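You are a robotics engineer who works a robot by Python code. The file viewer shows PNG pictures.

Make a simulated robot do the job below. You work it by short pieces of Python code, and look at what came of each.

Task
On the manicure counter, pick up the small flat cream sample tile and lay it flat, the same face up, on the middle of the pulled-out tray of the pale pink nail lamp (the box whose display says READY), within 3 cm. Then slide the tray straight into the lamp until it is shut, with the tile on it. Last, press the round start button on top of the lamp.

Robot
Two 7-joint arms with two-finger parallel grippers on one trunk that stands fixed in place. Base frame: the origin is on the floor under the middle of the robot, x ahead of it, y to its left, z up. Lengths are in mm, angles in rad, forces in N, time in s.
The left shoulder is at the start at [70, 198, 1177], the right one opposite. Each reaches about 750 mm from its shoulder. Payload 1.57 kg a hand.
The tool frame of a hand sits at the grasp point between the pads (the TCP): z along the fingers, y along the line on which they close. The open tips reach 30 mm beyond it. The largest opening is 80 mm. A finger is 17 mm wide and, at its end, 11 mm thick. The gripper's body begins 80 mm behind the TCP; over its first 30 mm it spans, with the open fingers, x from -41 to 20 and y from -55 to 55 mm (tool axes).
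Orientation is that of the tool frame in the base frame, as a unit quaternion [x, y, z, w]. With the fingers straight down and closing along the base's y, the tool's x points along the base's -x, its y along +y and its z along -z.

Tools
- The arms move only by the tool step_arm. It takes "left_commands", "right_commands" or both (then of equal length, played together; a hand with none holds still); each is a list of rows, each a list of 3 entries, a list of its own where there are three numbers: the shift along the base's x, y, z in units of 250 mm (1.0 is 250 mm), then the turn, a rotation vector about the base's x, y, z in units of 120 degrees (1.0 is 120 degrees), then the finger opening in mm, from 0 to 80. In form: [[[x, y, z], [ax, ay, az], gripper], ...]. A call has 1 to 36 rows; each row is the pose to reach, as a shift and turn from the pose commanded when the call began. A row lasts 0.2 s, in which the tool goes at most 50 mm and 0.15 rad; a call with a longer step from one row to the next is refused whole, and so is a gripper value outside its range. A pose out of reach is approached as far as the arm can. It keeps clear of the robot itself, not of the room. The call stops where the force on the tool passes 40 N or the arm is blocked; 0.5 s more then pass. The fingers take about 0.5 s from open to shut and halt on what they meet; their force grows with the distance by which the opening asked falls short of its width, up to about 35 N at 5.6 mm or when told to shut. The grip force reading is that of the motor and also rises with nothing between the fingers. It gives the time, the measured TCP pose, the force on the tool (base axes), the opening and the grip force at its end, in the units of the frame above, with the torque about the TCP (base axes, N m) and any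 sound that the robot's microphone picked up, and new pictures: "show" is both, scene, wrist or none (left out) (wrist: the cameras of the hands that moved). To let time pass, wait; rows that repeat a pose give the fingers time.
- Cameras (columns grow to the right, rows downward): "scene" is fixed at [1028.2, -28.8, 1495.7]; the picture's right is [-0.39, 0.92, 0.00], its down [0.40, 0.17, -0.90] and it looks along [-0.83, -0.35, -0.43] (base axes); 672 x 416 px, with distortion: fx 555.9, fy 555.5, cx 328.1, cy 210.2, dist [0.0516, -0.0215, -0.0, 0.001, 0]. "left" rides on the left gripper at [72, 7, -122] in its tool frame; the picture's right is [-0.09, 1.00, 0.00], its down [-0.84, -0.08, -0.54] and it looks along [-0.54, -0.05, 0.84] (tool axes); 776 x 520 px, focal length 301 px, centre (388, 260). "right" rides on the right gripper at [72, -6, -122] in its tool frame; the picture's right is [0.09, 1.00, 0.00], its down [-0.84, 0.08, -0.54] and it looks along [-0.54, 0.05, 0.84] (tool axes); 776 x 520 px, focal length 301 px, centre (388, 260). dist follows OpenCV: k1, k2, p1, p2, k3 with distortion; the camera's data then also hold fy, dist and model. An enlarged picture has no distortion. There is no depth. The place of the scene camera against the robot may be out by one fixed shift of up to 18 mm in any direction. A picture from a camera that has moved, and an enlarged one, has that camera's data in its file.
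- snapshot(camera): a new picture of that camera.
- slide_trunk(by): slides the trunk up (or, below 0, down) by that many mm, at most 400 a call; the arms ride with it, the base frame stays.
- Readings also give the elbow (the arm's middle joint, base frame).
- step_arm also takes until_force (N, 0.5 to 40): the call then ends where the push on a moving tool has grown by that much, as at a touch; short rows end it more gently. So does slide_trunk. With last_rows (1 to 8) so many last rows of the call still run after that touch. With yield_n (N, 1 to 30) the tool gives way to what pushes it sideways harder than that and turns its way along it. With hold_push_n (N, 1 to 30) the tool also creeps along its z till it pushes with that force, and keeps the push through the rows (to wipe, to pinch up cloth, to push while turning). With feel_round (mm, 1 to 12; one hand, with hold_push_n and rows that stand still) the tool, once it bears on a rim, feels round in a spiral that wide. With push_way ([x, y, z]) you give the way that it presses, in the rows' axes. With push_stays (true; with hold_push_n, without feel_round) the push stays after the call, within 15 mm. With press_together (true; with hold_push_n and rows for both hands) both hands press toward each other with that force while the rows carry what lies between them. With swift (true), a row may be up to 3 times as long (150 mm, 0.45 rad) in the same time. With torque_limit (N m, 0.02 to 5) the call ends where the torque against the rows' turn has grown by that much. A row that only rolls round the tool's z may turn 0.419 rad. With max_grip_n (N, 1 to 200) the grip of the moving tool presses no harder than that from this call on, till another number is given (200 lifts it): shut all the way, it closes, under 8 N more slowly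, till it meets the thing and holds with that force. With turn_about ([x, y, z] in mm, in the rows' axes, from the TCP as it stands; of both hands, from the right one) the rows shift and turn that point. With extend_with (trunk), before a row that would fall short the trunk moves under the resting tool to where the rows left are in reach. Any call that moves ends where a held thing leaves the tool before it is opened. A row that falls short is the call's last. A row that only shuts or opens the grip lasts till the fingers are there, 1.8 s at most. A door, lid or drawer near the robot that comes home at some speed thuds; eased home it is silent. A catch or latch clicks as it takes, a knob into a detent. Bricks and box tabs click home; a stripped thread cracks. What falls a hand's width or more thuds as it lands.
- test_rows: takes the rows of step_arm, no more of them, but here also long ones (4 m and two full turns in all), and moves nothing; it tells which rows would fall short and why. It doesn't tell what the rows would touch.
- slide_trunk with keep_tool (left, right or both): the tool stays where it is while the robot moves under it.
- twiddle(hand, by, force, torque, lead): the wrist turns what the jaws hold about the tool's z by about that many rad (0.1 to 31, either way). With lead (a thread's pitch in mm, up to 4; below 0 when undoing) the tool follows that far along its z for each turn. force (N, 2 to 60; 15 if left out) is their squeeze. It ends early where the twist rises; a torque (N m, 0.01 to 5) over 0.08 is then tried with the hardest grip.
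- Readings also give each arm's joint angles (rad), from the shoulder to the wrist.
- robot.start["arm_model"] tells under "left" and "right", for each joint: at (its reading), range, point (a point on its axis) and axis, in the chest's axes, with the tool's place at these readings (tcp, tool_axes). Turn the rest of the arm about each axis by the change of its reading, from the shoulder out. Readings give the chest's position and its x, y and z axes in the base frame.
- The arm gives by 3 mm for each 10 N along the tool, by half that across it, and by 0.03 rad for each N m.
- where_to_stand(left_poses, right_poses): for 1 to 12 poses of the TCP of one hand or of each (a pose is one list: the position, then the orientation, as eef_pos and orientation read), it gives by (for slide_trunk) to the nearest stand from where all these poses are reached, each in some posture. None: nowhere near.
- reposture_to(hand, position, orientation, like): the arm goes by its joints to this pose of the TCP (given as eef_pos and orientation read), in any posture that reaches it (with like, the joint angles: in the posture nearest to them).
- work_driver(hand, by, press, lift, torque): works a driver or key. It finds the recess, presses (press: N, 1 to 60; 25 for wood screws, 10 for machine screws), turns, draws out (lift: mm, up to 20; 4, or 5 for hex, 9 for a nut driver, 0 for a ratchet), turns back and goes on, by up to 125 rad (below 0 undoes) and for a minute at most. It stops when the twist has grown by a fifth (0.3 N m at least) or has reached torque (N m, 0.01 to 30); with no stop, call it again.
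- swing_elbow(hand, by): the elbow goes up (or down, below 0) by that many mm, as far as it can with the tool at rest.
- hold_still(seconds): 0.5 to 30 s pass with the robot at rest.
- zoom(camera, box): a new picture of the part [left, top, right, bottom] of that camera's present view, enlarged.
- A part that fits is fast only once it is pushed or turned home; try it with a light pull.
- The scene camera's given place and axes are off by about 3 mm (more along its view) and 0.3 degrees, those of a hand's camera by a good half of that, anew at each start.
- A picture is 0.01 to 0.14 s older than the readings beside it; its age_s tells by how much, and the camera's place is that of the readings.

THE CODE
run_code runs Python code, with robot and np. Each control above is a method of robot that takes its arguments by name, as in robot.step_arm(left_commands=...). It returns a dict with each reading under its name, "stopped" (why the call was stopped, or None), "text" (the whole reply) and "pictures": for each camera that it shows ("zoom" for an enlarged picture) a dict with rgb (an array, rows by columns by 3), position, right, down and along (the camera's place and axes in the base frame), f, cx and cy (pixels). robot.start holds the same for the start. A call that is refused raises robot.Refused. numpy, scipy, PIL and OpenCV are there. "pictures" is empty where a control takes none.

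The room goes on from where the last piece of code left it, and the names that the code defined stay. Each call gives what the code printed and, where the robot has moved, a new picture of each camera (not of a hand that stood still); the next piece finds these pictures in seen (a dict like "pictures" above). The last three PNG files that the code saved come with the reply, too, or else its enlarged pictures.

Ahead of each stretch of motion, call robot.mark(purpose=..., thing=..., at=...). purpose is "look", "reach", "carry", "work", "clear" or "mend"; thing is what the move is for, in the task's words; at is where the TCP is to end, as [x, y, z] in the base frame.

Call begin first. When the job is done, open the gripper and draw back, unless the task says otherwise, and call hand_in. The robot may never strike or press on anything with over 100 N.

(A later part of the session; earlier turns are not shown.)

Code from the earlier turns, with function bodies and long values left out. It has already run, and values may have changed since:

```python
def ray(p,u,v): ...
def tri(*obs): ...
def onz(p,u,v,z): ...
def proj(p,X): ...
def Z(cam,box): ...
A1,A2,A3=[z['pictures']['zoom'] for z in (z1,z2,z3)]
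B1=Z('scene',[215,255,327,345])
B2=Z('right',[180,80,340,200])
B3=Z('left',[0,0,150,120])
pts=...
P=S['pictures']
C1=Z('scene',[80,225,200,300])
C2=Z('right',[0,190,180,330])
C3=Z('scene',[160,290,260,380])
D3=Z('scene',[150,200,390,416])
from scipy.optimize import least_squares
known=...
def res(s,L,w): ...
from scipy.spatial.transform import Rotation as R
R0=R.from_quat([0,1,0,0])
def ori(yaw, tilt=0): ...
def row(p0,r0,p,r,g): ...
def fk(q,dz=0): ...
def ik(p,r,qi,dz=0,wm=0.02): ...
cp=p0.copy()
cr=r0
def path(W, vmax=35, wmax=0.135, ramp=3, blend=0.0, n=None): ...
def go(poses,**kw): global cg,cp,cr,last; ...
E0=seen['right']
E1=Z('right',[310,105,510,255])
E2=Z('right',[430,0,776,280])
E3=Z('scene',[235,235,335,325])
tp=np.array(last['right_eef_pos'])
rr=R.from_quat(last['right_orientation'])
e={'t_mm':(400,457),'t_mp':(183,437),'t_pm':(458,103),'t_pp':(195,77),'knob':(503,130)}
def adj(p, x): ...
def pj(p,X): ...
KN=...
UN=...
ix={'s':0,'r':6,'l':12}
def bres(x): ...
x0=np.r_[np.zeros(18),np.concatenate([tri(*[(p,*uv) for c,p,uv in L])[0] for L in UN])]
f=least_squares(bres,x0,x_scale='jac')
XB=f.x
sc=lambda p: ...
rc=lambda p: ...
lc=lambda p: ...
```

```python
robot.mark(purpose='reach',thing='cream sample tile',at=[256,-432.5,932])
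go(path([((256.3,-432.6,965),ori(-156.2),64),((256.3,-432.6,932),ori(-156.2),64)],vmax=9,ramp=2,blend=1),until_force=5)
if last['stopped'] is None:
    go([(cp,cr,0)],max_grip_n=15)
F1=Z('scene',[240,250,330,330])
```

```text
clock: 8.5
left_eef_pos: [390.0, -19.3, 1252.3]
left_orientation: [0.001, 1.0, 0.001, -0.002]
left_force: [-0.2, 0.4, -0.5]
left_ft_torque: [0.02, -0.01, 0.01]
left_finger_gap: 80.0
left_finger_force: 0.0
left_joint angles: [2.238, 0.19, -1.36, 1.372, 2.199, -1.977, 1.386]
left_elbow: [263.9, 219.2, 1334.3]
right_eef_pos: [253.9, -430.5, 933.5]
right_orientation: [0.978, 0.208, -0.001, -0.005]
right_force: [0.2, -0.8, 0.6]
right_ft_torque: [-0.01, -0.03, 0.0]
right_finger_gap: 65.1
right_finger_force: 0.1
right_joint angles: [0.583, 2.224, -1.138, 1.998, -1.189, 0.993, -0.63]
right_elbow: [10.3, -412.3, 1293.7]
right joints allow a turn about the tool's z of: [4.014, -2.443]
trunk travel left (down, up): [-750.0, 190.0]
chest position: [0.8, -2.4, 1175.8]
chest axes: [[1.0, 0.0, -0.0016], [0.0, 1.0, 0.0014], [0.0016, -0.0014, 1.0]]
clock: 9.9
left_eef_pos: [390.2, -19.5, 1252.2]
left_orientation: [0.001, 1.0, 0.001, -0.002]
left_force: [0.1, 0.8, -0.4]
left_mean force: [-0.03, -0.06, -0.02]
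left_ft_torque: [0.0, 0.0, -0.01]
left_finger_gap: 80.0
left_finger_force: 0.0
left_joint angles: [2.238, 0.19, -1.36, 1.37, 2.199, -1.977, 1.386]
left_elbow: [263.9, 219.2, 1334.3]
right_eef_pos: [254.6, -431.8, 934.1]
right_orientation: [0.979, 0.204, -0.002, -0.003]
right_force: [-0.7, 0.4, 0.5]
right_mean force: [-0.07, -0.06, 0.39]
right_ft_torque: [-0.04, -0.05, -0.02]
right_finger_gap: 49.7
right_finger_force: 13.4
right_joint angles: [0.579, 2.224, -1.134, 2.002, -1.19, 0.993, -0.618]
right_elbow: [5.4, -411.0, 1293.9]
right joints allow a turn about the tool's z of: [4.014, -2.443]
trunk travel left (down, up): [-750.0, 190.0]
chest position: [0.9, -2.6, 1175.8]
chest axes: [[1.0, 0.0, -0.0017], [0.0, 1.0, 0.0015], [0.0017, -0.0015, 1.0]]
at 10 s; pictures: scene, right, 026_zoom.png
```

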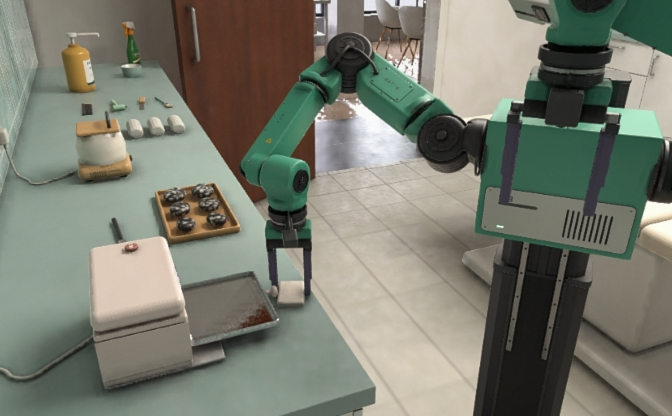

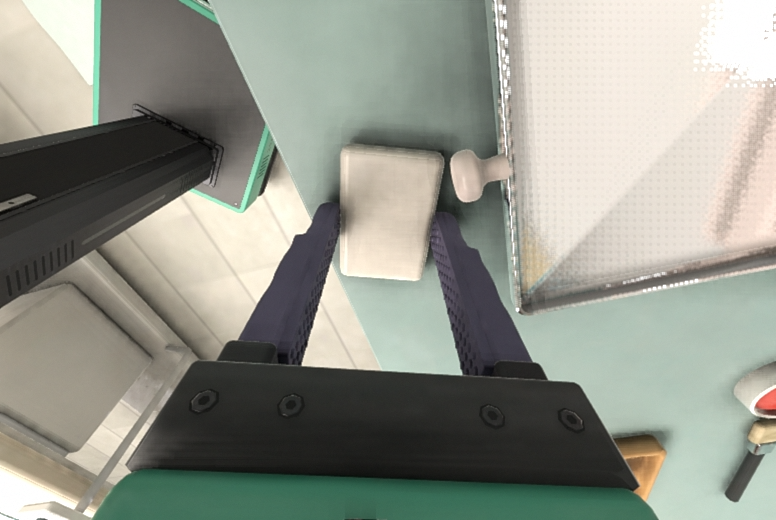

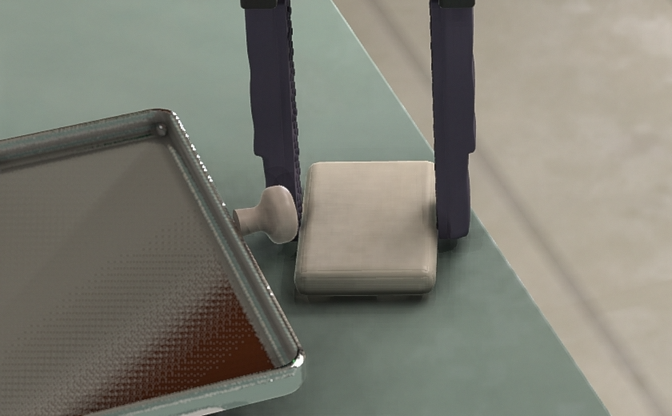

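```python
G0=seen['right'];G1=Z('right',[310,130,530,295]);G2=Z('right',[480,150,776,350])
tg=np.array(last['right_eef_pos']);rg=R.from_quat(last['right_orientation'])
zr=935
c1=tri((sc(B1),252,77),(rc(B2),113,204),(rc(G0),522,314));print(c1)
c2=tri((sc(B1),372,297),(lc(A3),198,232));print(c2)
c3=tri((sc(C3),258,236),(lc(A3),160,347));print(c3)
c4=tri((rc(E2),706,378),(rc(C2),503,52));print(c4)
print(np.mean([c[0] for c in (c1,c2,c3,c4)],0))
print('floor front corner',tri((rc(E2),258,455),(rc(B2),124,225),(sc(B1),245,93)))
for z in (934,): print(onz(rc(G0),493,0,z),onz(rc(G0),520,312,z),onz(rc(G0),776,262,z),onz(sc(B1),0,122,z),onz(sc(B1),240,74,z),onz(sc(C3),265,234,z),onz(sc(C3),640,143,z))
G3=Z('scene',[170,260,290,350])
```

```text
(array([ 254.8, -512. ,  934.1]), [1.3, 0.9, 1.3])
(array([ 370.9, -394. ,  933.9]), [1.8, 1.8])
(array([ 470.3, -494.9,  931.3]), [2.0, 2.0])
(array([ 357.5, -614.1,  934. ]), [1.5, 1.5])
[ 363.375 -503.75   933.325]
floor front corner (array([ 262.4, -512.7,  929.1]), [1.7, 1.4, 1.5])
[ 346.6 -415.8  934. ] [ 253.9 -510.8  934. ] [ 336.8 -594.5  934. ] [ 325.2 -587.4  934. ] [ 256.5 -516.4  934. ] [ 469.5 -493.7  934. ] [ 374.8 -398.8  934. ]
at 10 s; pictures: 028_zoom.png, 029_zoom.png, 030_zoom.png
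```

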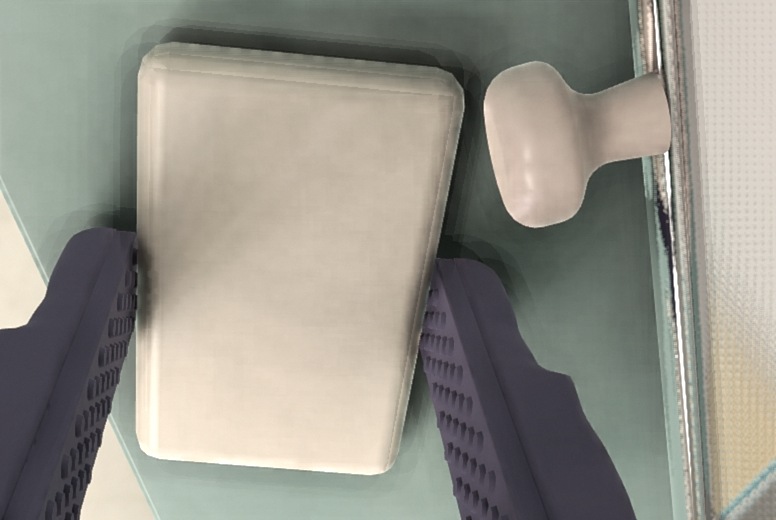

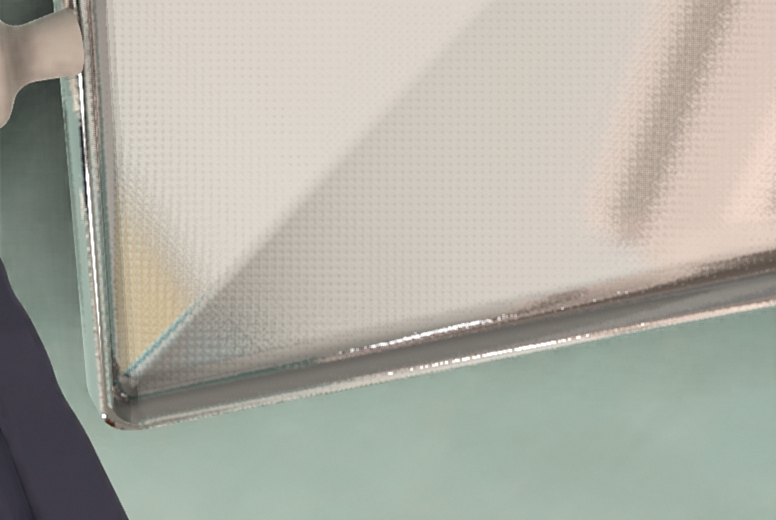

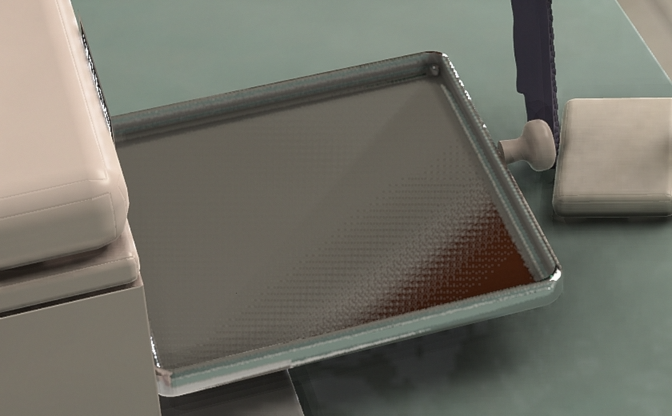

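```python
pl=path([((252,-428.5,938),ori(-156),0,8),((241,-418,944),ori(-153),0,12),((243,-419,998),ori(-125),0),((363.6,-504,996),ori(-52),0),((364,-504.3,975),ori(-45),0,14)],vmax=30,blend=1.0,ramp=2)
print(len(pl),robot.test_rows(right_commands=[row(cp,cr,*w) for w in pl])['text'])
for w in pl: print(w[0].round(),round((w[1]*R0.inv()).as_euler('zyx',degrees=True)[0]))
robot.mark(purpose='carry',thing='cream sample tile',at=[363.5,-504,960])
go(pl);
H1=Z('scene',[160,240,300,350])
```

```text
18 every row is in reach
[ 254. -431.  935.] -156
[ 248. -425.  940.] -155
[ 243. -420.  948.] -151
[ 242. -418.  960.] -145
[ 242. -419.  975.] -137
[ 244. -419.  989.] -129
[ 250. -424.  996.] -121
[ 262. -432.  998.] -114
[ 274. -441.  997.] -106
[ 287. -450.  997.] -98
[ 300. -459.  997.] -91
[ 313. -468.  997.] -83
[ 325. -477.  997.] -75
[ 338. -486.  996.] -67
[ 351. -495.  996.] -60
[ 360. -502.  992.] -53
[ 364. -504.  982.] -47
[ 364. -504.  975.] -45
clock: 14.1
left_eef_pos: [390.4, -19.4, 1252.2]
left_orientation: [0.001, 1.0, 0.001, -0.002]
left_force: [-0.6, -0.3, -0.4]
left_ft_torque: [0.03, 0.0, 0.0]
left_finger_gap: 80.0
left_finger_force: 0.1
left_joint angles: [2.238, 0.194, -1.358, 1.374, 2.199, -1.977, 1.388]
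left_elbow: [263.7, 220.6, 1335.4]
right_eef_pos: [363.9, -503.1, 976.2]
right_orientation: [0.383, 0.924, -0.001, -0.003]
right_force: [0.0, 0.4, 0.2]
right_ft_torque: [-0.05, -0.02, 0.02]
right_finger_gap: 49.7
right_finger_force: 13.6
right_joint angles: [0.555, 1.702, -0.642, 1.36, -1.449, 1.517, -2.644]
right_elbow: [79.2, -445.1, 1202.2]
right joints allow a turn about the tool's z of: [5.585, -0.349]
trunk travel left (down, up): [-750.0, 190.0]
chest position: [3.2, -2.1, 1175.6]
chest axes: [[1.0, 0.0, -0.0022], [0.0, 1.0, 0.0018], [0.0022, -0.0018, 1.0]]
at 14 s; pictures: scene, right, 033_zoom.png
```

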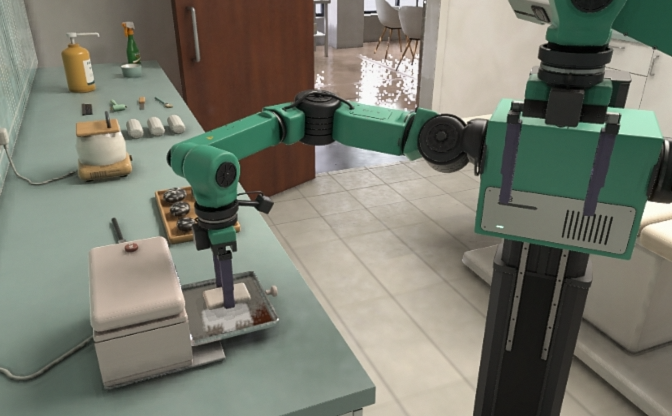

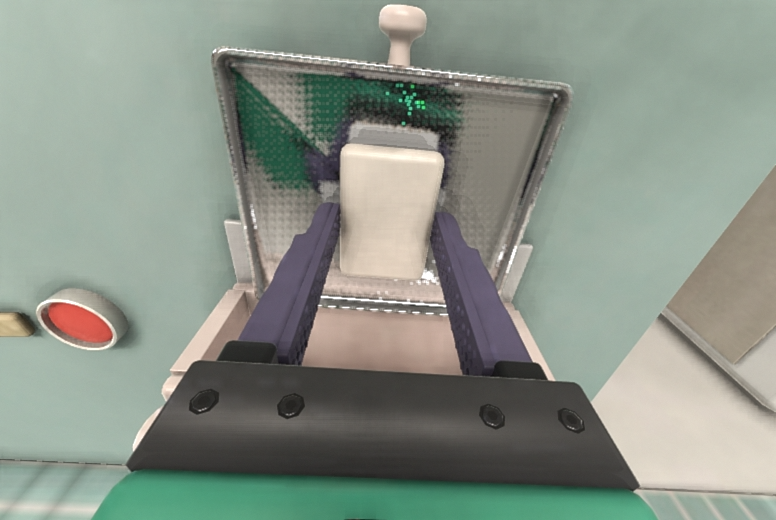

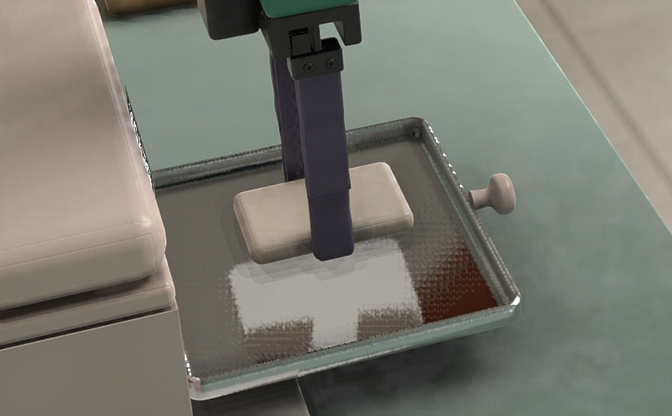

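```python
H0=rc(seen['right'])
a=tri((H0,218,51),(sc(B1),252,77));b=tri((H0,570,88),(sc(B1),372,297));print(a,b)
print(onz(H0,330,307,934),onz(H0,440,313,934), tri((H0,403,19),(sc(B1),349,167)))
print('tile',[onz(H0,u,v,952) for u,v in ((342,150),(443,157),(424,279),(341,274))])
robot.mark(purpose='carry',thing='cream sample tile',at=[363.5,-504,960])
go([(cp+[0,0,-d],cr,0) for d in (3,6,8,10,12,14,16,18,20,22,24,26)],until_force=2.5)
H2=Z('scene',[170,260,290,350])
```

```text
(array([ 255.5, -512.4,  933.1]), [1.0, 1.0]) (array([ 370.1, -397. ,  933.9]), [1.1, 1.1])
[ 393.9 -583.   934. ] [ 448.9 -525.7  934. ] (array([ 300.2, -442.5,  934.6]), [0.3, 0.3])
tile [array([ 320.7, -495.7,  952. ]), array([ 353.3, -461.4,  952. ]), array([ 405. , -510.2,  952. ]), array([ 370.8, -545.7,  952. ])]
clock: 16.2
left_eef_pos: [390.2, -19.6, 1252.2]
left_orientation: [0.001, 1.0, 0.001, -0.002]
left_force: [0.8, 0.1, 0.3]
left_ft_torque: [-0.02, 0.0, 0.03]
left_finger_gap: 80.0
left_finger_force: 0.0
left_joint angles: [2.238, 0.192, -1.358, 1.374, 2.199, -1.977, 1.388]
left_elbow: [260.4, 216.5, 1335.1]
right_eef_pos: [361.7, -503.2, 961.6]
right_orientation: [0.383, 0.924, 0.0, -0.003]
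right_force: [0.3, 0.3, 1.4]
right_ft_torque: [-0.01, -0.01, 0.01]
right_finger_gap: 49.7
right_finger_force: 13.7
right_joint angles: [0.539, 1.707, -0.681, 1.365, -1.431, 1.463, -2.644]
right_elbow: [78.8, -447.6, 1200.8]
right joints allow a turn about the tool's z of: [5.585, -0.349]
trunk travel left (down, up): [-750.0, 190.0]
chest position: [3.0, -2.0, 1175.5]
chest axes: [[1.0, 0.0, -0.002], [0.0, 1.0, 0.0017], [0.002, -0.0017, 1.0]]
stopped in row 8 (right hand): the force on the tool changed by as much as was asked; the commanded pose now lies on the row's line, as far along as the tool got
at 16 s; pictures: scene, right, 036_zoom.png
```

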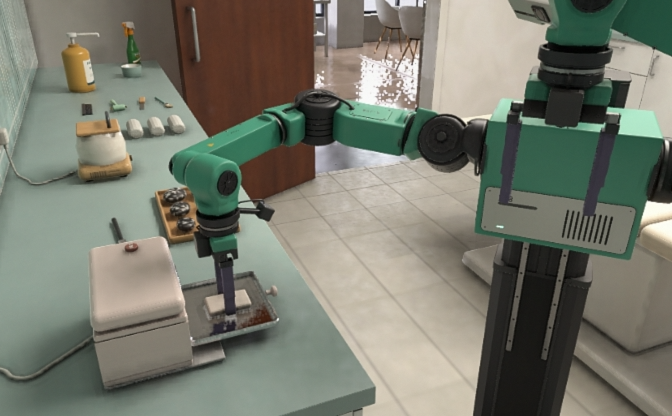

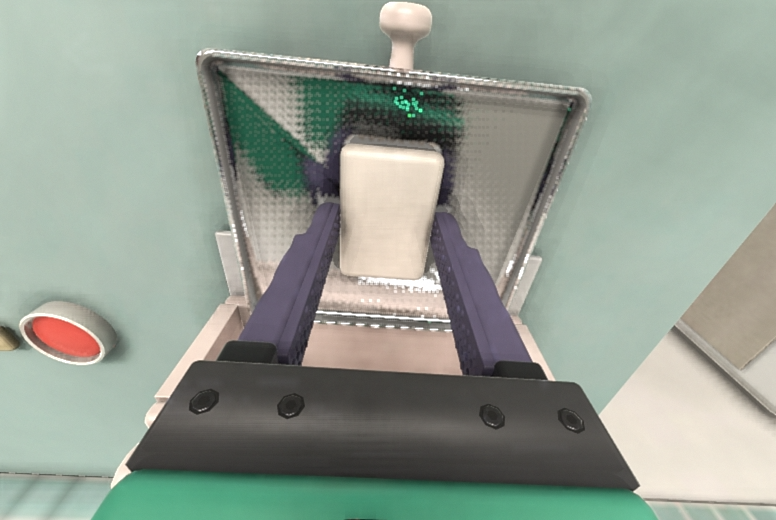

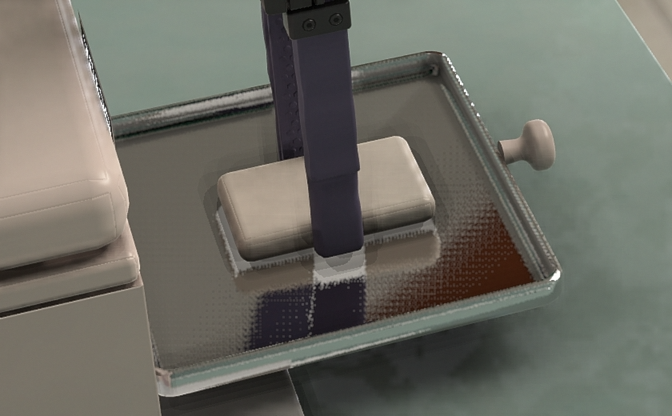

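```python
H3=Z('scene',[195,280,265,325]);H4=Z('right',[320,115,470,215])
print(H3['f'])
h=robot.hold_still(seconds=0.5);print({k:v for k,v in h.items() if k.startswith('right')})
```

```text
5139.2
{'right_eef_pos': [361.7, -503.2, 961.6], 'right_orientation': [0.384, 0.923, -0.002, -0.002], 'right_force': [-0.1, -0.1, 0.6], 'right_mean force': [0.28, 0.29, 0.59], 'right_ft_torque': [0.04, -0.02, -0.04], 'right_finger_gap': 49.7, 'right_finger_force': 13.7, 'right_joint angles': [0.539, 1.705, -0.681, 1.367, -1.433, 1.463, -2.644], 'right_elbow': [78.8, -447.6, 1200.8]}
at 17 s; pictures: scene, 038_zoom.png, 039_zoom.png
```

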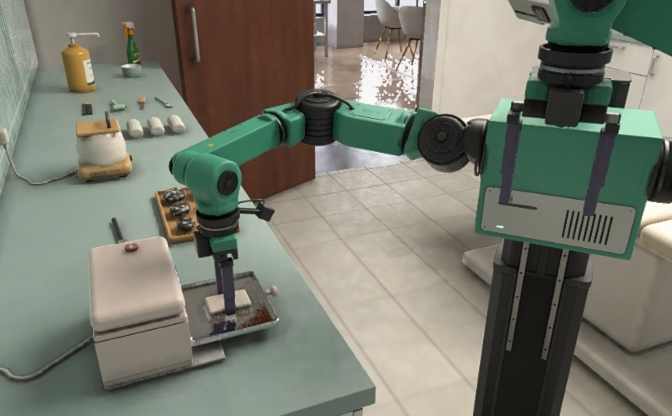

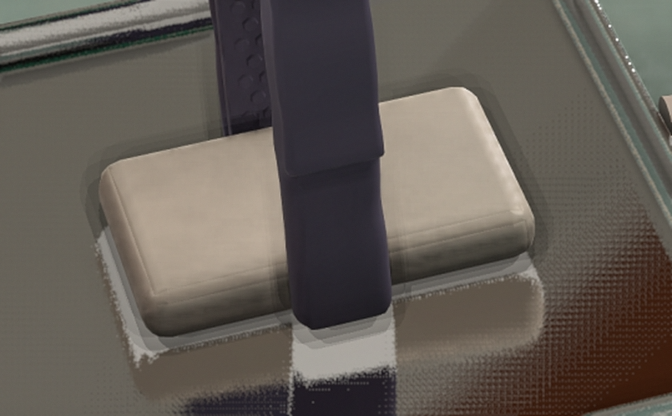

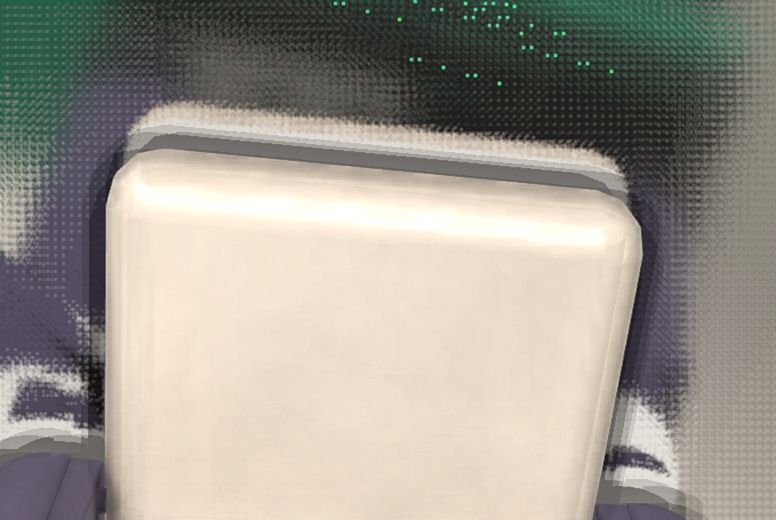

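```python
cp=np.array([364,-504.3,961.3]);cr=ori(-45);cg=49.7
def st(s,t,z): return np.array([(s+t)/2**.5,(t-s)/2**.5,z])
robot.mark(purpose='clear',thing='cream sample tile',at=[362,-502,995])
go([(cp,cr,66),(cp+[0,0,3],cr,66),(cp+[0,0,14],cr,66),(cp+[-2,2,30],cr,66)])
robot.mark(purpose='reach',thing='tray knob',at=st(487,-100.2,955.5).round().tolist())
pl=path([(st(585,-100,1004),ori(-45,5),45),(st(484,-100.2,998),ori(-45,22),0),(st(487,-100.2,955.5),ori(-45,25),0,18)],vmax=30,blend=1.0,ramp=2)
for w in pl: print(round((w[0][0]-w[0][1])/2**.5),round(w[0][2]),round(w[2]))
go(pl)
I1=Z('scene',[170,250,320,350])
```

```text
clock: 18.2
left_eef_pos: [390.0, -19.1, 1252.4]
left_orientation: [0.001, 1.0, 0.001, -0.002]
left_force: [-0.2, -0.3, -0.4]
left_ft_torque: [0.05, 0.01, 0.0]
left_finger_gap: 80.0
left_finger_force: 0.1
left_joint angles: [2.238, 0.192, -1.358, 1.374, 2.199, -1.977, 1.388]
left_elbow: [261.6, 219.6, 1331.8]
right_eef_pos: [360.8, -501.2, 992.9]
right_orientation: [0.384, 0.923, -0.002, -0.002]
right_force: [-0.4, 0.1, 0.1]
right_ft_torque: [0.02, 0.01, 0.02]
right_finger_gap: 66.4
right_finger_force: 0.1
right_joint angles: [0.565, 1.726, -0.621, 1.377, -1.436, 1.548, -2.635]
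right_elbow: [76.1, -448.0, 1207.4]
right joints allow a turn about the tool's z of: [5.585, -0.349]
trunk travel left (down, up): [-750.0, 190.0]
chest position: [2.8, -1.7, 1175.6]
chest axes: [[1.0, 0.0, -0.0019], [0.0, 1.0, 0.0015], [0.0019, -0.0015, 1.0]]
598 998 56
571 1002 39
542 1001 26
514 1000 13
493 994 0
485 981 0
486 964 0
487 956 0
clock: 20.3
left_eef_pos: [389.9, -19.3, 1252.3]
left_orientation: [0.001, 1.0, 0.001, -0.002]
left_force: [0.5, -0.7, -0.7]
left_ft_torque: [0.0, -0.02, 0.02]
left_finger_gap: 80.0
left_finger_force: 0.1
left_joint angles: [2.238, 0.19, -1.358, 1.37, 2.197, -1.977, 1.386]
left_elbow: [263.4, 220.4, 1336.1]
right_eef_pos: [270.1, -412.7, 955.2]
right_orientation: [0.373, 0.903, -0.083, 0.199]
right_force: [0.0, 1.1, 0.3]
right_ft_torque: [-0.02, -0.03, 0.03]
right_finger_gap: 30.3
right_finger_force: 0.1
right_joint angles: [0.768, 2.36, -1.131, 2.379, -1.751, 0.827, -2.014]
right_elbow: [-32.5, -390.2, 1296.5]
right joints allow a turn about the tool's z of: [5.236, -1.047]
trunk travel left (down, up): [-750.0, 190.0]
chest position: [1.4, -1.3, 1176.2]
chest axes: [[1.0, -0.0001, -0.0014], [0.0001, 1.0, 0.0012], [0.0014, -0.0012, 1.0]]
at 21 s; pictures: scene, right, 044_zoom.png
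```

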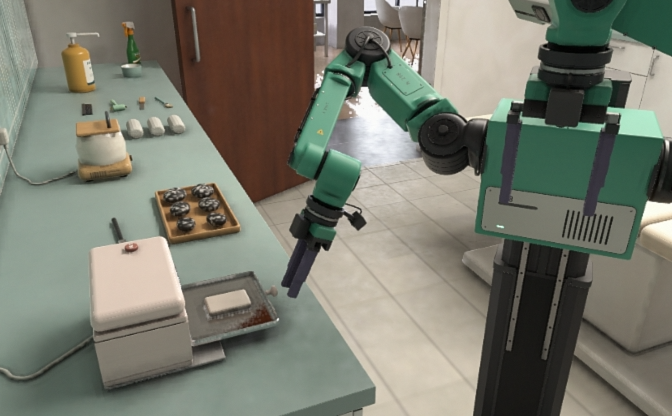

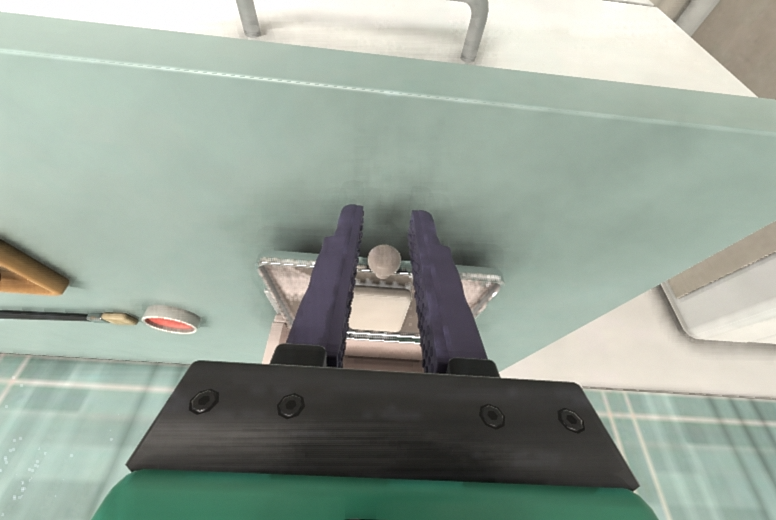

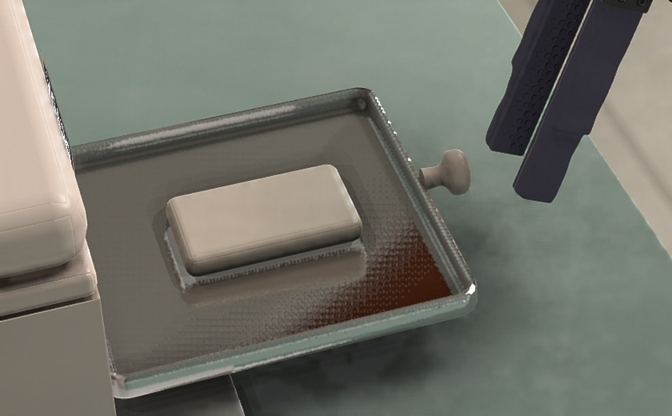

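```python
print('tile centre',np.mean([onz(sc(I1),u,v,937) for u,v in ((167,198),(335,165),(361,221),(188,257))],0))
print('knob',tri((rc(seen['right']),384,261),(sc(I1),464,171)))
robot.mark(purpose='work',thing='tray of the nail lamp',at=st(648,-100.2,955.5).round().tolist())
go([(cp,cr,0)],max_grip_n=200)
if last['right_finger_gap']<3:
    ss=np.r_[490,np.arange(495,631,5)]
    go([(st(s,-100.2,955.5),cr,0) for s in ss],until_force=12)
J1=Z('scene',[130,250,290,380])
```

```text
tile centre [ 359.425 -501.925  937.   ]
knob (array([ 297.4, -440.8,  935.4]), [2.0, 2.0])
clock: 21.3
left_eef_pos: [390.1, -19.5, 1252.2]
left_orientation: [0.001, 1.0, 0.001, -0.002]
left_force: [-0.2, -0.2, 0.2]
left_mean force: [0.03, 0.04, -0.13]
left_ft_torque: [-0.01, -0.01, -0.03]
left_finger_gap: 80.0
left_finger_force: 0.2
left_joint angles: [2.238, 0.19, -1.36, 1.37, 2.197, -1.977, 1.386]
left_elbow: [263.4, 220.4, 1336.1]
right_eef_pos: [271.8, -413.5, 955.6]
right_orientation: [0.372, 0.903, -0.085, 0.199]
right_force: [-0.2, -0.9, -0.1]
right_mean force: [0.12, 0.22, 0.25]
right_ft_torque: [-0.02, -0.04, -0.03]
right_finger_gap: 0.0
right_finger_force: 27.3
right_joint angles: [0.764, 2.356, -1.124, 2.377, -1.752, 0.833, -2.011]
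right_elbow: [-29.8, -392.3, 1300.9]
right joints allow a turn about the tool's z of: [5.236, -1.047]
trunk travel left (down, up): [-750.0, 190.0]
chest position: [1.4, -1.5, 1176.2]
chest axes: [[1.0, 0.0, -0.0015], [0.0, 1.0, 0.0013], [0.0015, -0.0013, 1.0]]
clock: 27.6
left_eef_pos: [389.5, -19.1, 1252.3]
left_orientation: [0.001, 1.0, 0.001, -0.002]
left_force: [0.5, -1.1, -0.4]
left_ft_torque: [-0.01, 0.0, -0.03]
left_finger_gap: 80.0
left_finger_force: 0.0
left_joint angles: [2.238, 0.188, -1.36, 1.368, 2.197, -1.977, 1.386]
left_elbow: [263.4, 220.4, 1336.1]
right_eef_pos: [370.8, -513.3, 956.2]
right_orientation: [0.373, 0.903, -0.085, 0.195]
right_force: [-4.6, 2.8, -0.3]
right_ft_torque: [0.07, 0.09, 0.01]
right_finger_gap: 0.0
right_finger_force: 27.1
right_joint angles: [0.661, 1.951, -0.958, 1.745, -1.627, 0.948, -2.36]
right_elbow: [38.5, -444.4, 1238.7]
right joints allow a turn about the tool's z of: [5.236, -0.524]
trunk travel left (down, up): [-750.0, 190.0]
chest position: [1.2, -0.5, 1174.8]
chest axes: [[1.0, 0.0, -0.0007], [0.0, 1.0, 0.0004], [0.0007, -0.0004, 1.0]]
at 28 s; pictures: scene, right, 048_zoom.png
```

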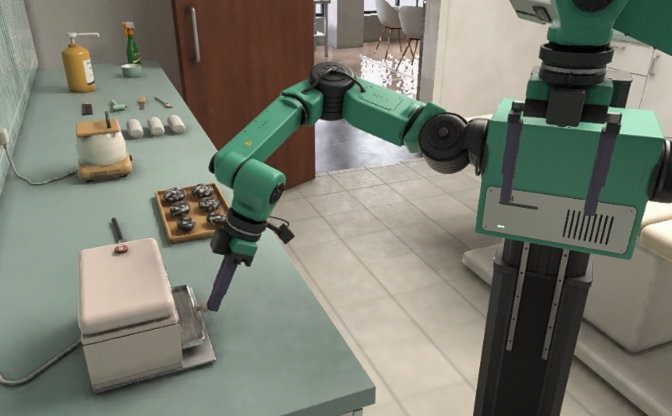

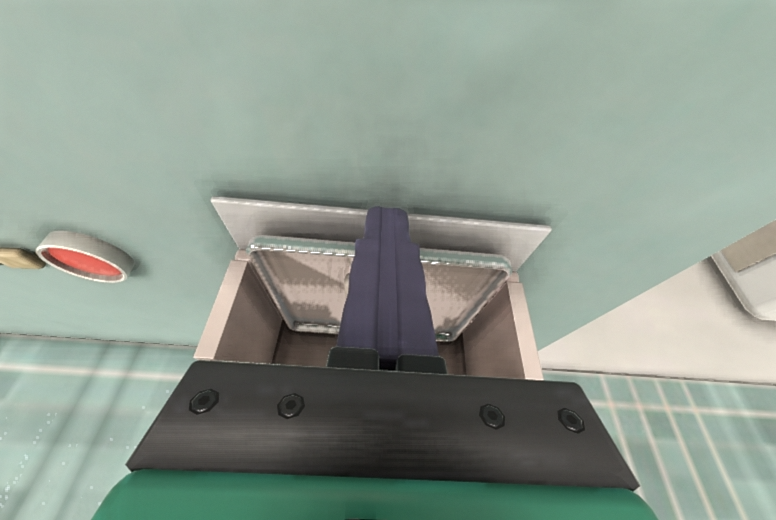

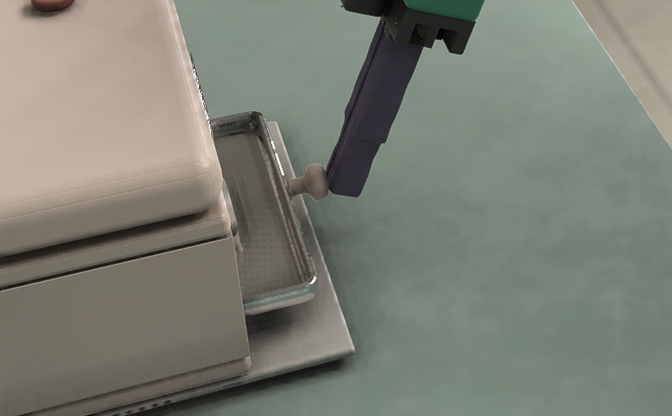

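```python
J0=seen['right']
K1=Z('scene',[70,200,330,400]);K2=Z('right',[200,180,560,400]);K3=Z('scene',[160,290,260,380])
def ST(X): return np.round([(X[0]-X[1])/2**.5,(X[0]+X[1])/2**.5,X[2]],1)
print('before: wall top',ST(onz(sc(C3),234,147,993.6)),'back',ST(onz(sc(A1),119,296,993.6)),'foot',ST(onz(sc(C3),408,312,908)))
print('now: wall top',ST(onz(sc(J1),233,237,993.6)),'foot',ST(onz(sc(J1),354,351,908)),'tray corner',ST(onz(sc(J1),318,280,934)),ST(onz(sc(J1),258,113,934)))
print('tray before',ST([254.8,-512,934]),ST([370.5,-395.5,934]),ST([470.3,-494.9,934]),ST([357.5,-614.1,934]))
```

```text
before: wall top [689.8  11.7 993.6] back [817.8   9.9 993.6] foot [639.8   9.9 908. ]
now: wall top [704.5  11.5 993.6] foot [655.4   9.3 908. ] tray corner [665.2 -19.  934. ] [ 668.6 -181.6  934. ]
tray before [ 542.2 -181.9  934. ] [541.6 -17.7 934. ] [682.5 -17.4 934. ] [ 687.  -181.4  934. ]
at 28 s; pictures: 050_zoom.png, 051_zoom.png, 052_zoom.png
```

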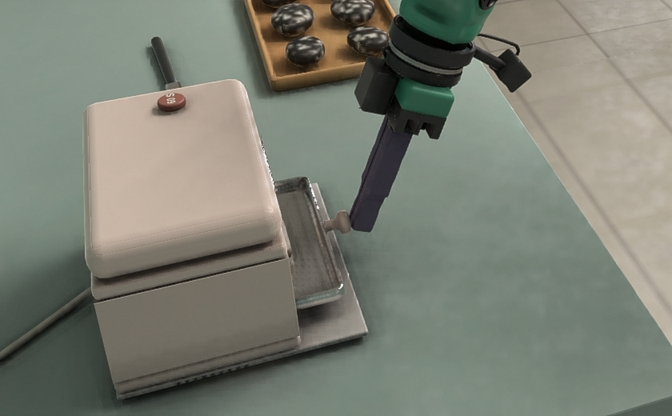

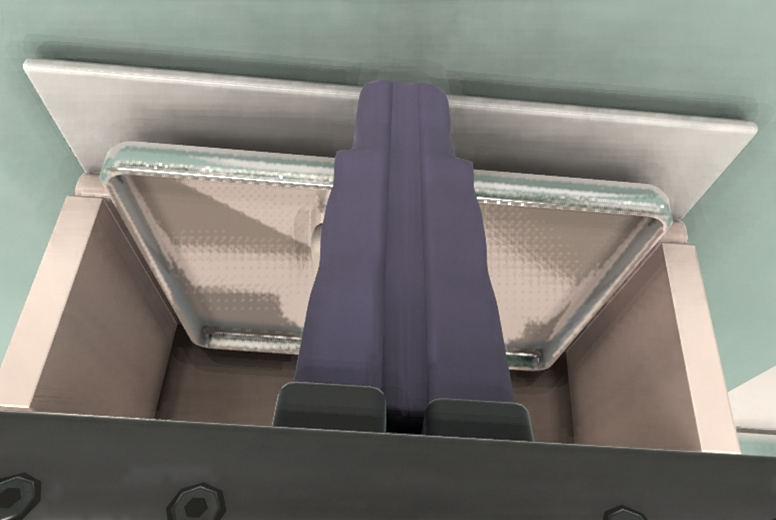

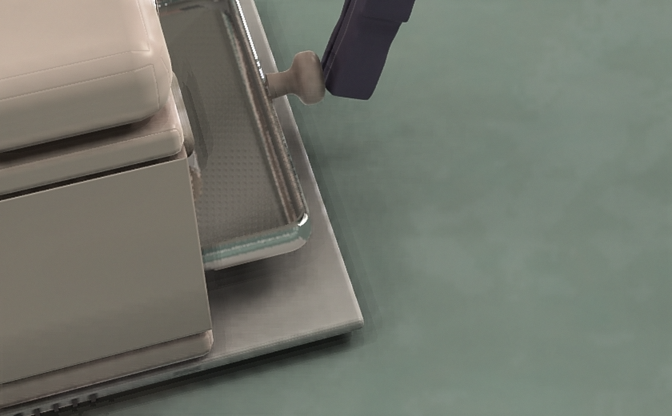

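```python
k=rc(K2)
def ont(p,u,v,t):
    o,d=ray(p,u,v);n=np.array([1,1,0])/2**.5;return ST(o+d*(t-o@n)/(d@n))
print('cam',ST(k['position']))
print('tray front corners',ST(onz(k,103,175,934)),ST(onz(k,672,222,934)))
print('tray back corners',ST(onz(k,197,346,934)),ST(onz(k,548,369,934)))
print('wall front bottoms',[ST(onz(k,u,v,922)) for u,v in ((67,197),(102,198),(664,243),(695,246))])
for z in (918,922,926): print('back wall bottom',z,ST(onz(k,178,321,z)),ST(onz(k,567,352,z)))
for t in (-188,-190,-192): print(t,ont(k,178,321,t),ont(k,157,415,t),ont(k,102,198,t),ont(k,29,408,t))
for t in (-6,-8,-10): print(t,ont(k,567,352,t),ont(k,572,440,t),ont(k,664,243,t),ont(k,700,450,t))
print('outer wall now',[ont(sc(K1),u,v,11) for u,v in ((93,302),(115,385),(288,256),(298,338))])
L1=Z('right',[235,235,355,365]);L2=Z('right',[420,245,540,385])
```

```text
cam [ 512.  -107.1 1037.5]
tray front corners [ 676.  -185.8  934. ] [675.8 -14.9 934. ]
tray back corners [ 823.4 -185.   934. ] [820.7 -13.1 934. ]
wall front bottoms [array([ 711.1, -211.9,  922. ]), array([ 709.9, -199.7,  922. ]), array([ 7.093e+02, -6.000e-01,  9.220e+02]), array([709.7,  11. , 922. ])]
back wall bottom 918 [ 834.5 -200.   918. ] [838.8   3.4 918. ]
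back wall bottom 922 [ 823.7 -196.9  922. ] [ 8.279e+02 -3.000e-01  9.220e+02]
back wall bottom 926 [ 813.  -193.8  926. ] [816.9  -4.  926. ]
-188 [ 792.7 -188.   933.5] [ 795.5 -188.   973.6] [ 684.9 -188.   936.6] [ 685.1 -188.   998.8]
-190 [ 799.7 -190.   930.9] [ 802.6 -190.   972. ] [ 689.2 -190.   934.1] [ 689.4 -190.   997.8]
-192 [ 806.6 -192.   928.3] [ 809.6 -192.   970.4] [ 693.5 -192.   931.6] [ 693.7 -192.   996.9]
-6 [810.9  -6.  928.2] [815.6  -6.  968.2] [699.4  -6.  927.8] [702.1  -6.  994.6]
-8 [805.   -8.  930.4] [809.6  -8.  969.6] [695.7  -8.  929.9] [698.3  -8.  995.5]
-10 [799.1 -10.  932.5] [803.6 -10.  971. ] [692.  -10.  932.1] [694.5 -10.  996.3]
outer wall now [array([834.2,  11. , 994.4]), array([833.1,  11. , 920.5]), array([704.8,  11. , 995.2]), array([706.3,  11. , 920.8])]
at 28 s; pictures: 053_zoom.png, 054_zoom.png
```

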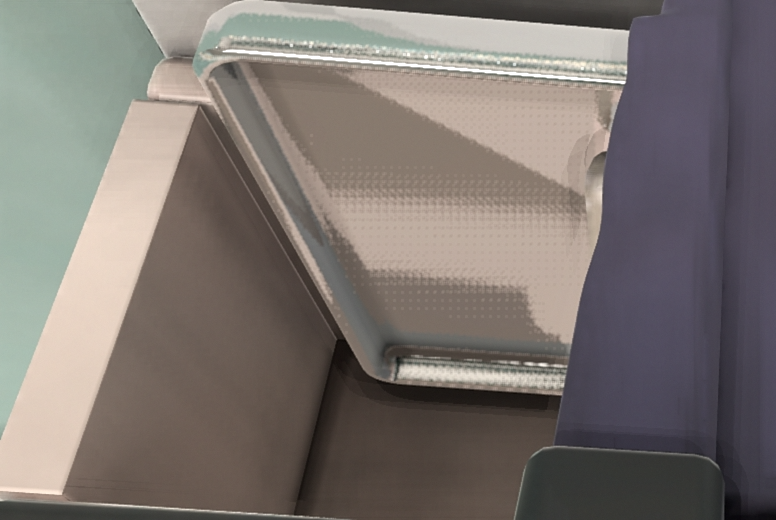

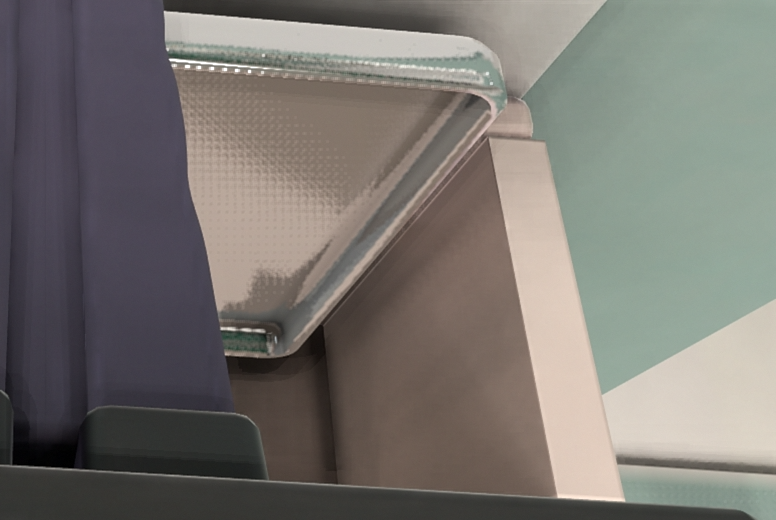

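```python
M1=Z('scene',[80,225,200,300])
bt=onz(sc(K1),171,99,1039.8);print('button',bt,ST(bt),'before',ST(onz(sc(A1),192,96,1039.8)))
sb,tb=ST(bt)[:2]
pl=path([(st(617,-100.2,962),ori(-45,25),0,8),(st(622,-103,1040),ori(-47,25),0),(st(655,-120,1100),ori(-50,25),0),(st(sb-8,tb+2,1100),ori(-55,25),0),(st(sb-5,tb,1088),ori(-55,25),0,12)],vmax=34,blend=0.9,ramp=2)
for w in pl: print(ST(w[0]))
t=robot.test_rows(right_commands=[row(cp,cr,*w) for w in pl+[(st(sb-5,tb,1060),ori(-55,25),0)]]);print(t['text'])
```

```text
button [ 419.4 -662.9 1039.8] [ 765.3 -172.2 1039.8] before [ 749.2 -170.8 1039.8]
[ 626.6 -100.2  957.2]
[ 620.6 -100.3  963.7]
[ 618.7 -101.   983.3]
[ 620.6 -102.2 1014.5]
[ 627.5 -105.8 1045.4]
[ 640.7 -112.6 1074. ]
[ 660.2 -122.5 1093.6]
[ 686.3 -135.4 1100. ]
[ 715.7 -149.8 1100. ]
[ 742.6 -163.  1098.9]
[ 758.9 -171.3 1093.5]
[ 760.3 -172.2 1088. ]
every row is in reach
at 28 s; pictures: scene, 055_zoom.png
```

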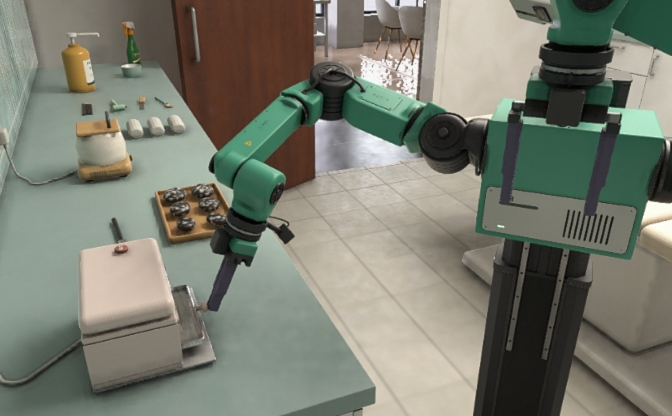

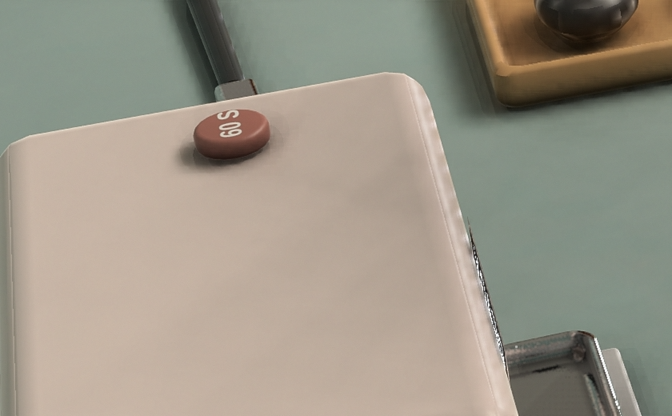

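```python
robot.mark(purpose='reach',thing='round start button',at=st(sb-5,tb,1071).round().tolist())
go(pl)
N0=seen['right'];N1=Z('right',[310,130,470,260]);N2=Z('scene',[80,205,170,275]);N3=Z('scene',[130,250,290,380])
```

```text
clock: 30.6
left_eef_pos: [390.9, -19.4, 1251.8]
left_orientation: [0.001, 1.0, 0.001, -0.002]
left_force: [0.3, -0.1, 0.4]
left_ft_torque: [0.02, 0.01, 0.01]
left_finger_gap: 80.0
left_finger_force: 0.0
left_joint angles: [2.243, 0.188, -1.354, 1.361, 2.201, -1.984, 1.386]
left_elbow: [259.0, 217.4, 1334.4]
right_eef_pos: [415.4, -660.0, 1088.9]
right_orientation: [0.453, 0.865, -0.101, 0.189]
right_force: [0.6, 0.3, 0.6]
right_ft_torque: [0.02, 0.0, -0.01]
right_finger_gap: 0.0
right_finger_force: 27.7
right_joint angles: [-0.312, 1.874, 0.244, 0.808, -1.438, 1.299, -2.826]
right_elbow: [120.9, -434.5, 1241.6]
right joints allow a turn about the tool's z of: [5.76, -0.175]
trunk travel left (down, up): [-750.0, 190.0]
chest position: [1.6, -2.7, 1173.2]
chest axes: [[1.0, 0.0001, -0.0019], [-0.0001, 1.0, 0.002], [0.0019, -0.002, 1.0]]
at 31 s; pictures: scene, right, 059_zoom.png, 060_zoom.png, 061_zoom.png
```

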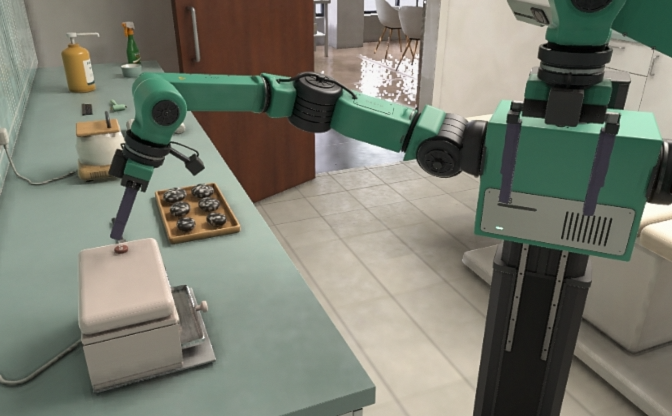

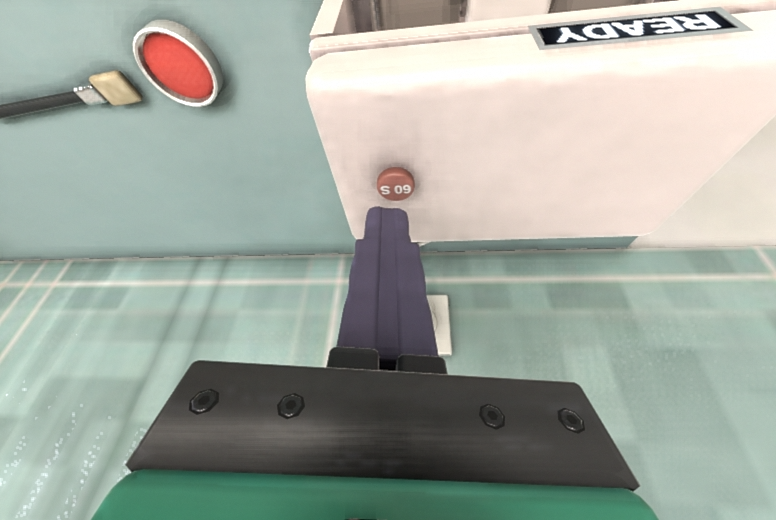

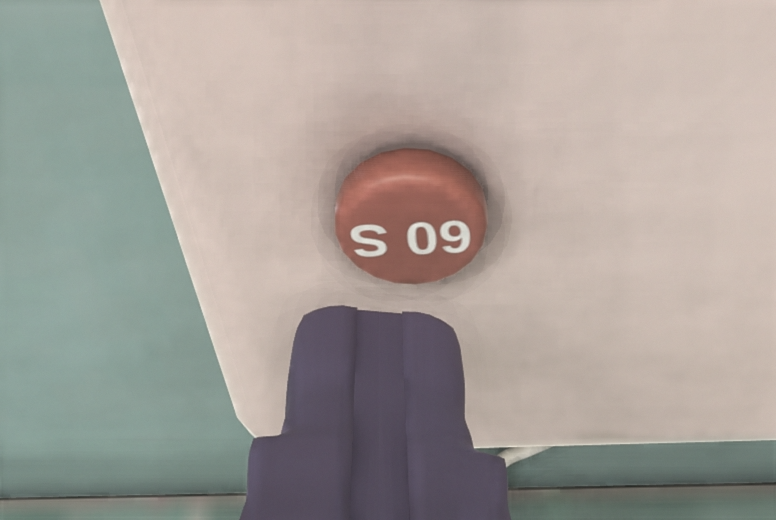

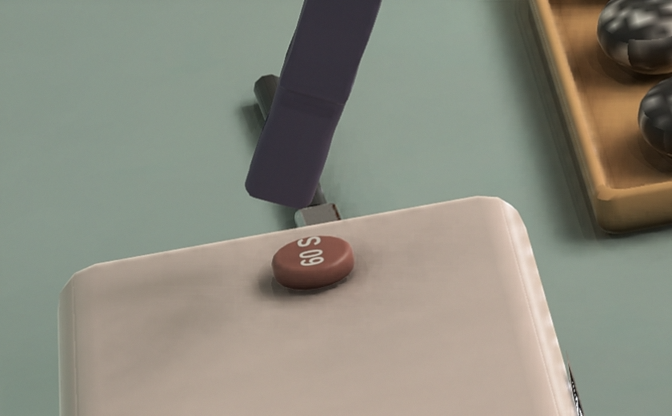

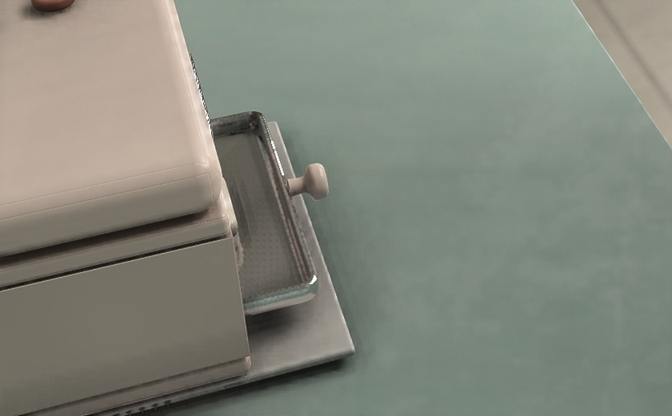

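```python
b,e_=tri((rc(N1),411,228),(sc(N2),313,256));print('button',b,ST(b),e_)
tq=np.array(last['right_eef_pos']);rq=R.from_quat(last['right_orientation'])
edge=tq+rq.apply([8.5,0,30]);print('edge',edge.round(1),ST(edge),proj(rc(N1),edge),proj(sc(N2),edge))
print('edge seen',tri((rc(N1),380,309),(sc(N2),309,199)))
print('drop line in hand view',[proj(rc(N1),edge-[0,0,h]) for h in (10,15,18,22)],[proj(sc(N2),edge-[0,0,h]) for h in (10,15,18,22)])
```

```text
button [ 420.7 -662.3 1040.4] [ 765.8 -170.8 1040.4] [1.2, 1.2]
edge [ 418.1 -664.  1058.1] [ 765.2 -173.9 1058.1] [387.5 310.3] [300.7 193.2]
edge seen (array([ 417. , -663.7, 1056.9]), [1.4, 1.4])
drop line in hand view [array([390. , 256.4]), array([391.2, 230.8]), array([391.9, 215.7]), array([392.9, 196.1])] [array([306.6, 224.2]), array([309.5, 239.6]), array([311.3, 248.9]), array([313.6, 261.1])]
at 31 s; pictures: none, as the robot has not moved
```

```python
robot.mark(purpose='work',thing='round start button',at=st(760.8,-169.3,1067).round().tolist())
zs=[(1084,-170.8),(1079.5,-169.5),(1075,-169.3)]+[(z,-169.3) for z in (1072,1070,1068,1066,1064,1062,1060)]+[(1068,-169.3),(1082,-169.3)]
go([(st(760.8,t_,z),cr,0) for z,t_ in zs],until_force=8,last_rows=2)
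O1=Z('right',[500,0,776,120]);O2=Z('scene',[80,205,200,300])
```

```text
clock: 33.7
left_eef_pos: [389.8, -18.6, 1252.5]
left_orientation: [0.001, 1.0, 0.001, -0.002]
left_force: [-0.4, 0.0, -0.1]
left_ft_torque: [-0.01, -0.02, 0.01]
left_finger_gap: 80.0
left_finger_force: 0.1
left_joint angles: [2.243, 0.188, -1.354, 1.361, 2.201, -1.984, 1.384]
left_elbow: [259.0, 217.4, 1334.4]
right_eef_pos: [416.4, -657.1, 1090.9]
right_orientation: [0.452, 0.866, -0.101, 0.189]
right_force: [-0.1, 0.0, -0.3]
right_ft_torque: [0.0, -0.01, -0.02]
right_finger_gap: 0.0
right_finger_force: 26.8
right_joint angles: [-0.321, 1.888, 0.239, 0.806, -1.422, 1.295, -2.824]
right_elbow: [121.2, -434.1, 1246.3]
right joints allow a turn about the tool's z of: [5.76, -0.175]
a touch in row 9; it went on from row 11
trunk travel left (down, up): [-747.0, 193.0]
chest position: [1.6, -2.2, 1173.1]
chest axes: [[1.0, 0.0, -0.002], [0.0, 1.0, 0.0015], [0.002, -0.0015, 1.0]]
heard: click
at 34 s; pictures: scene, 064_zoom.png, 065_zoom.png
```

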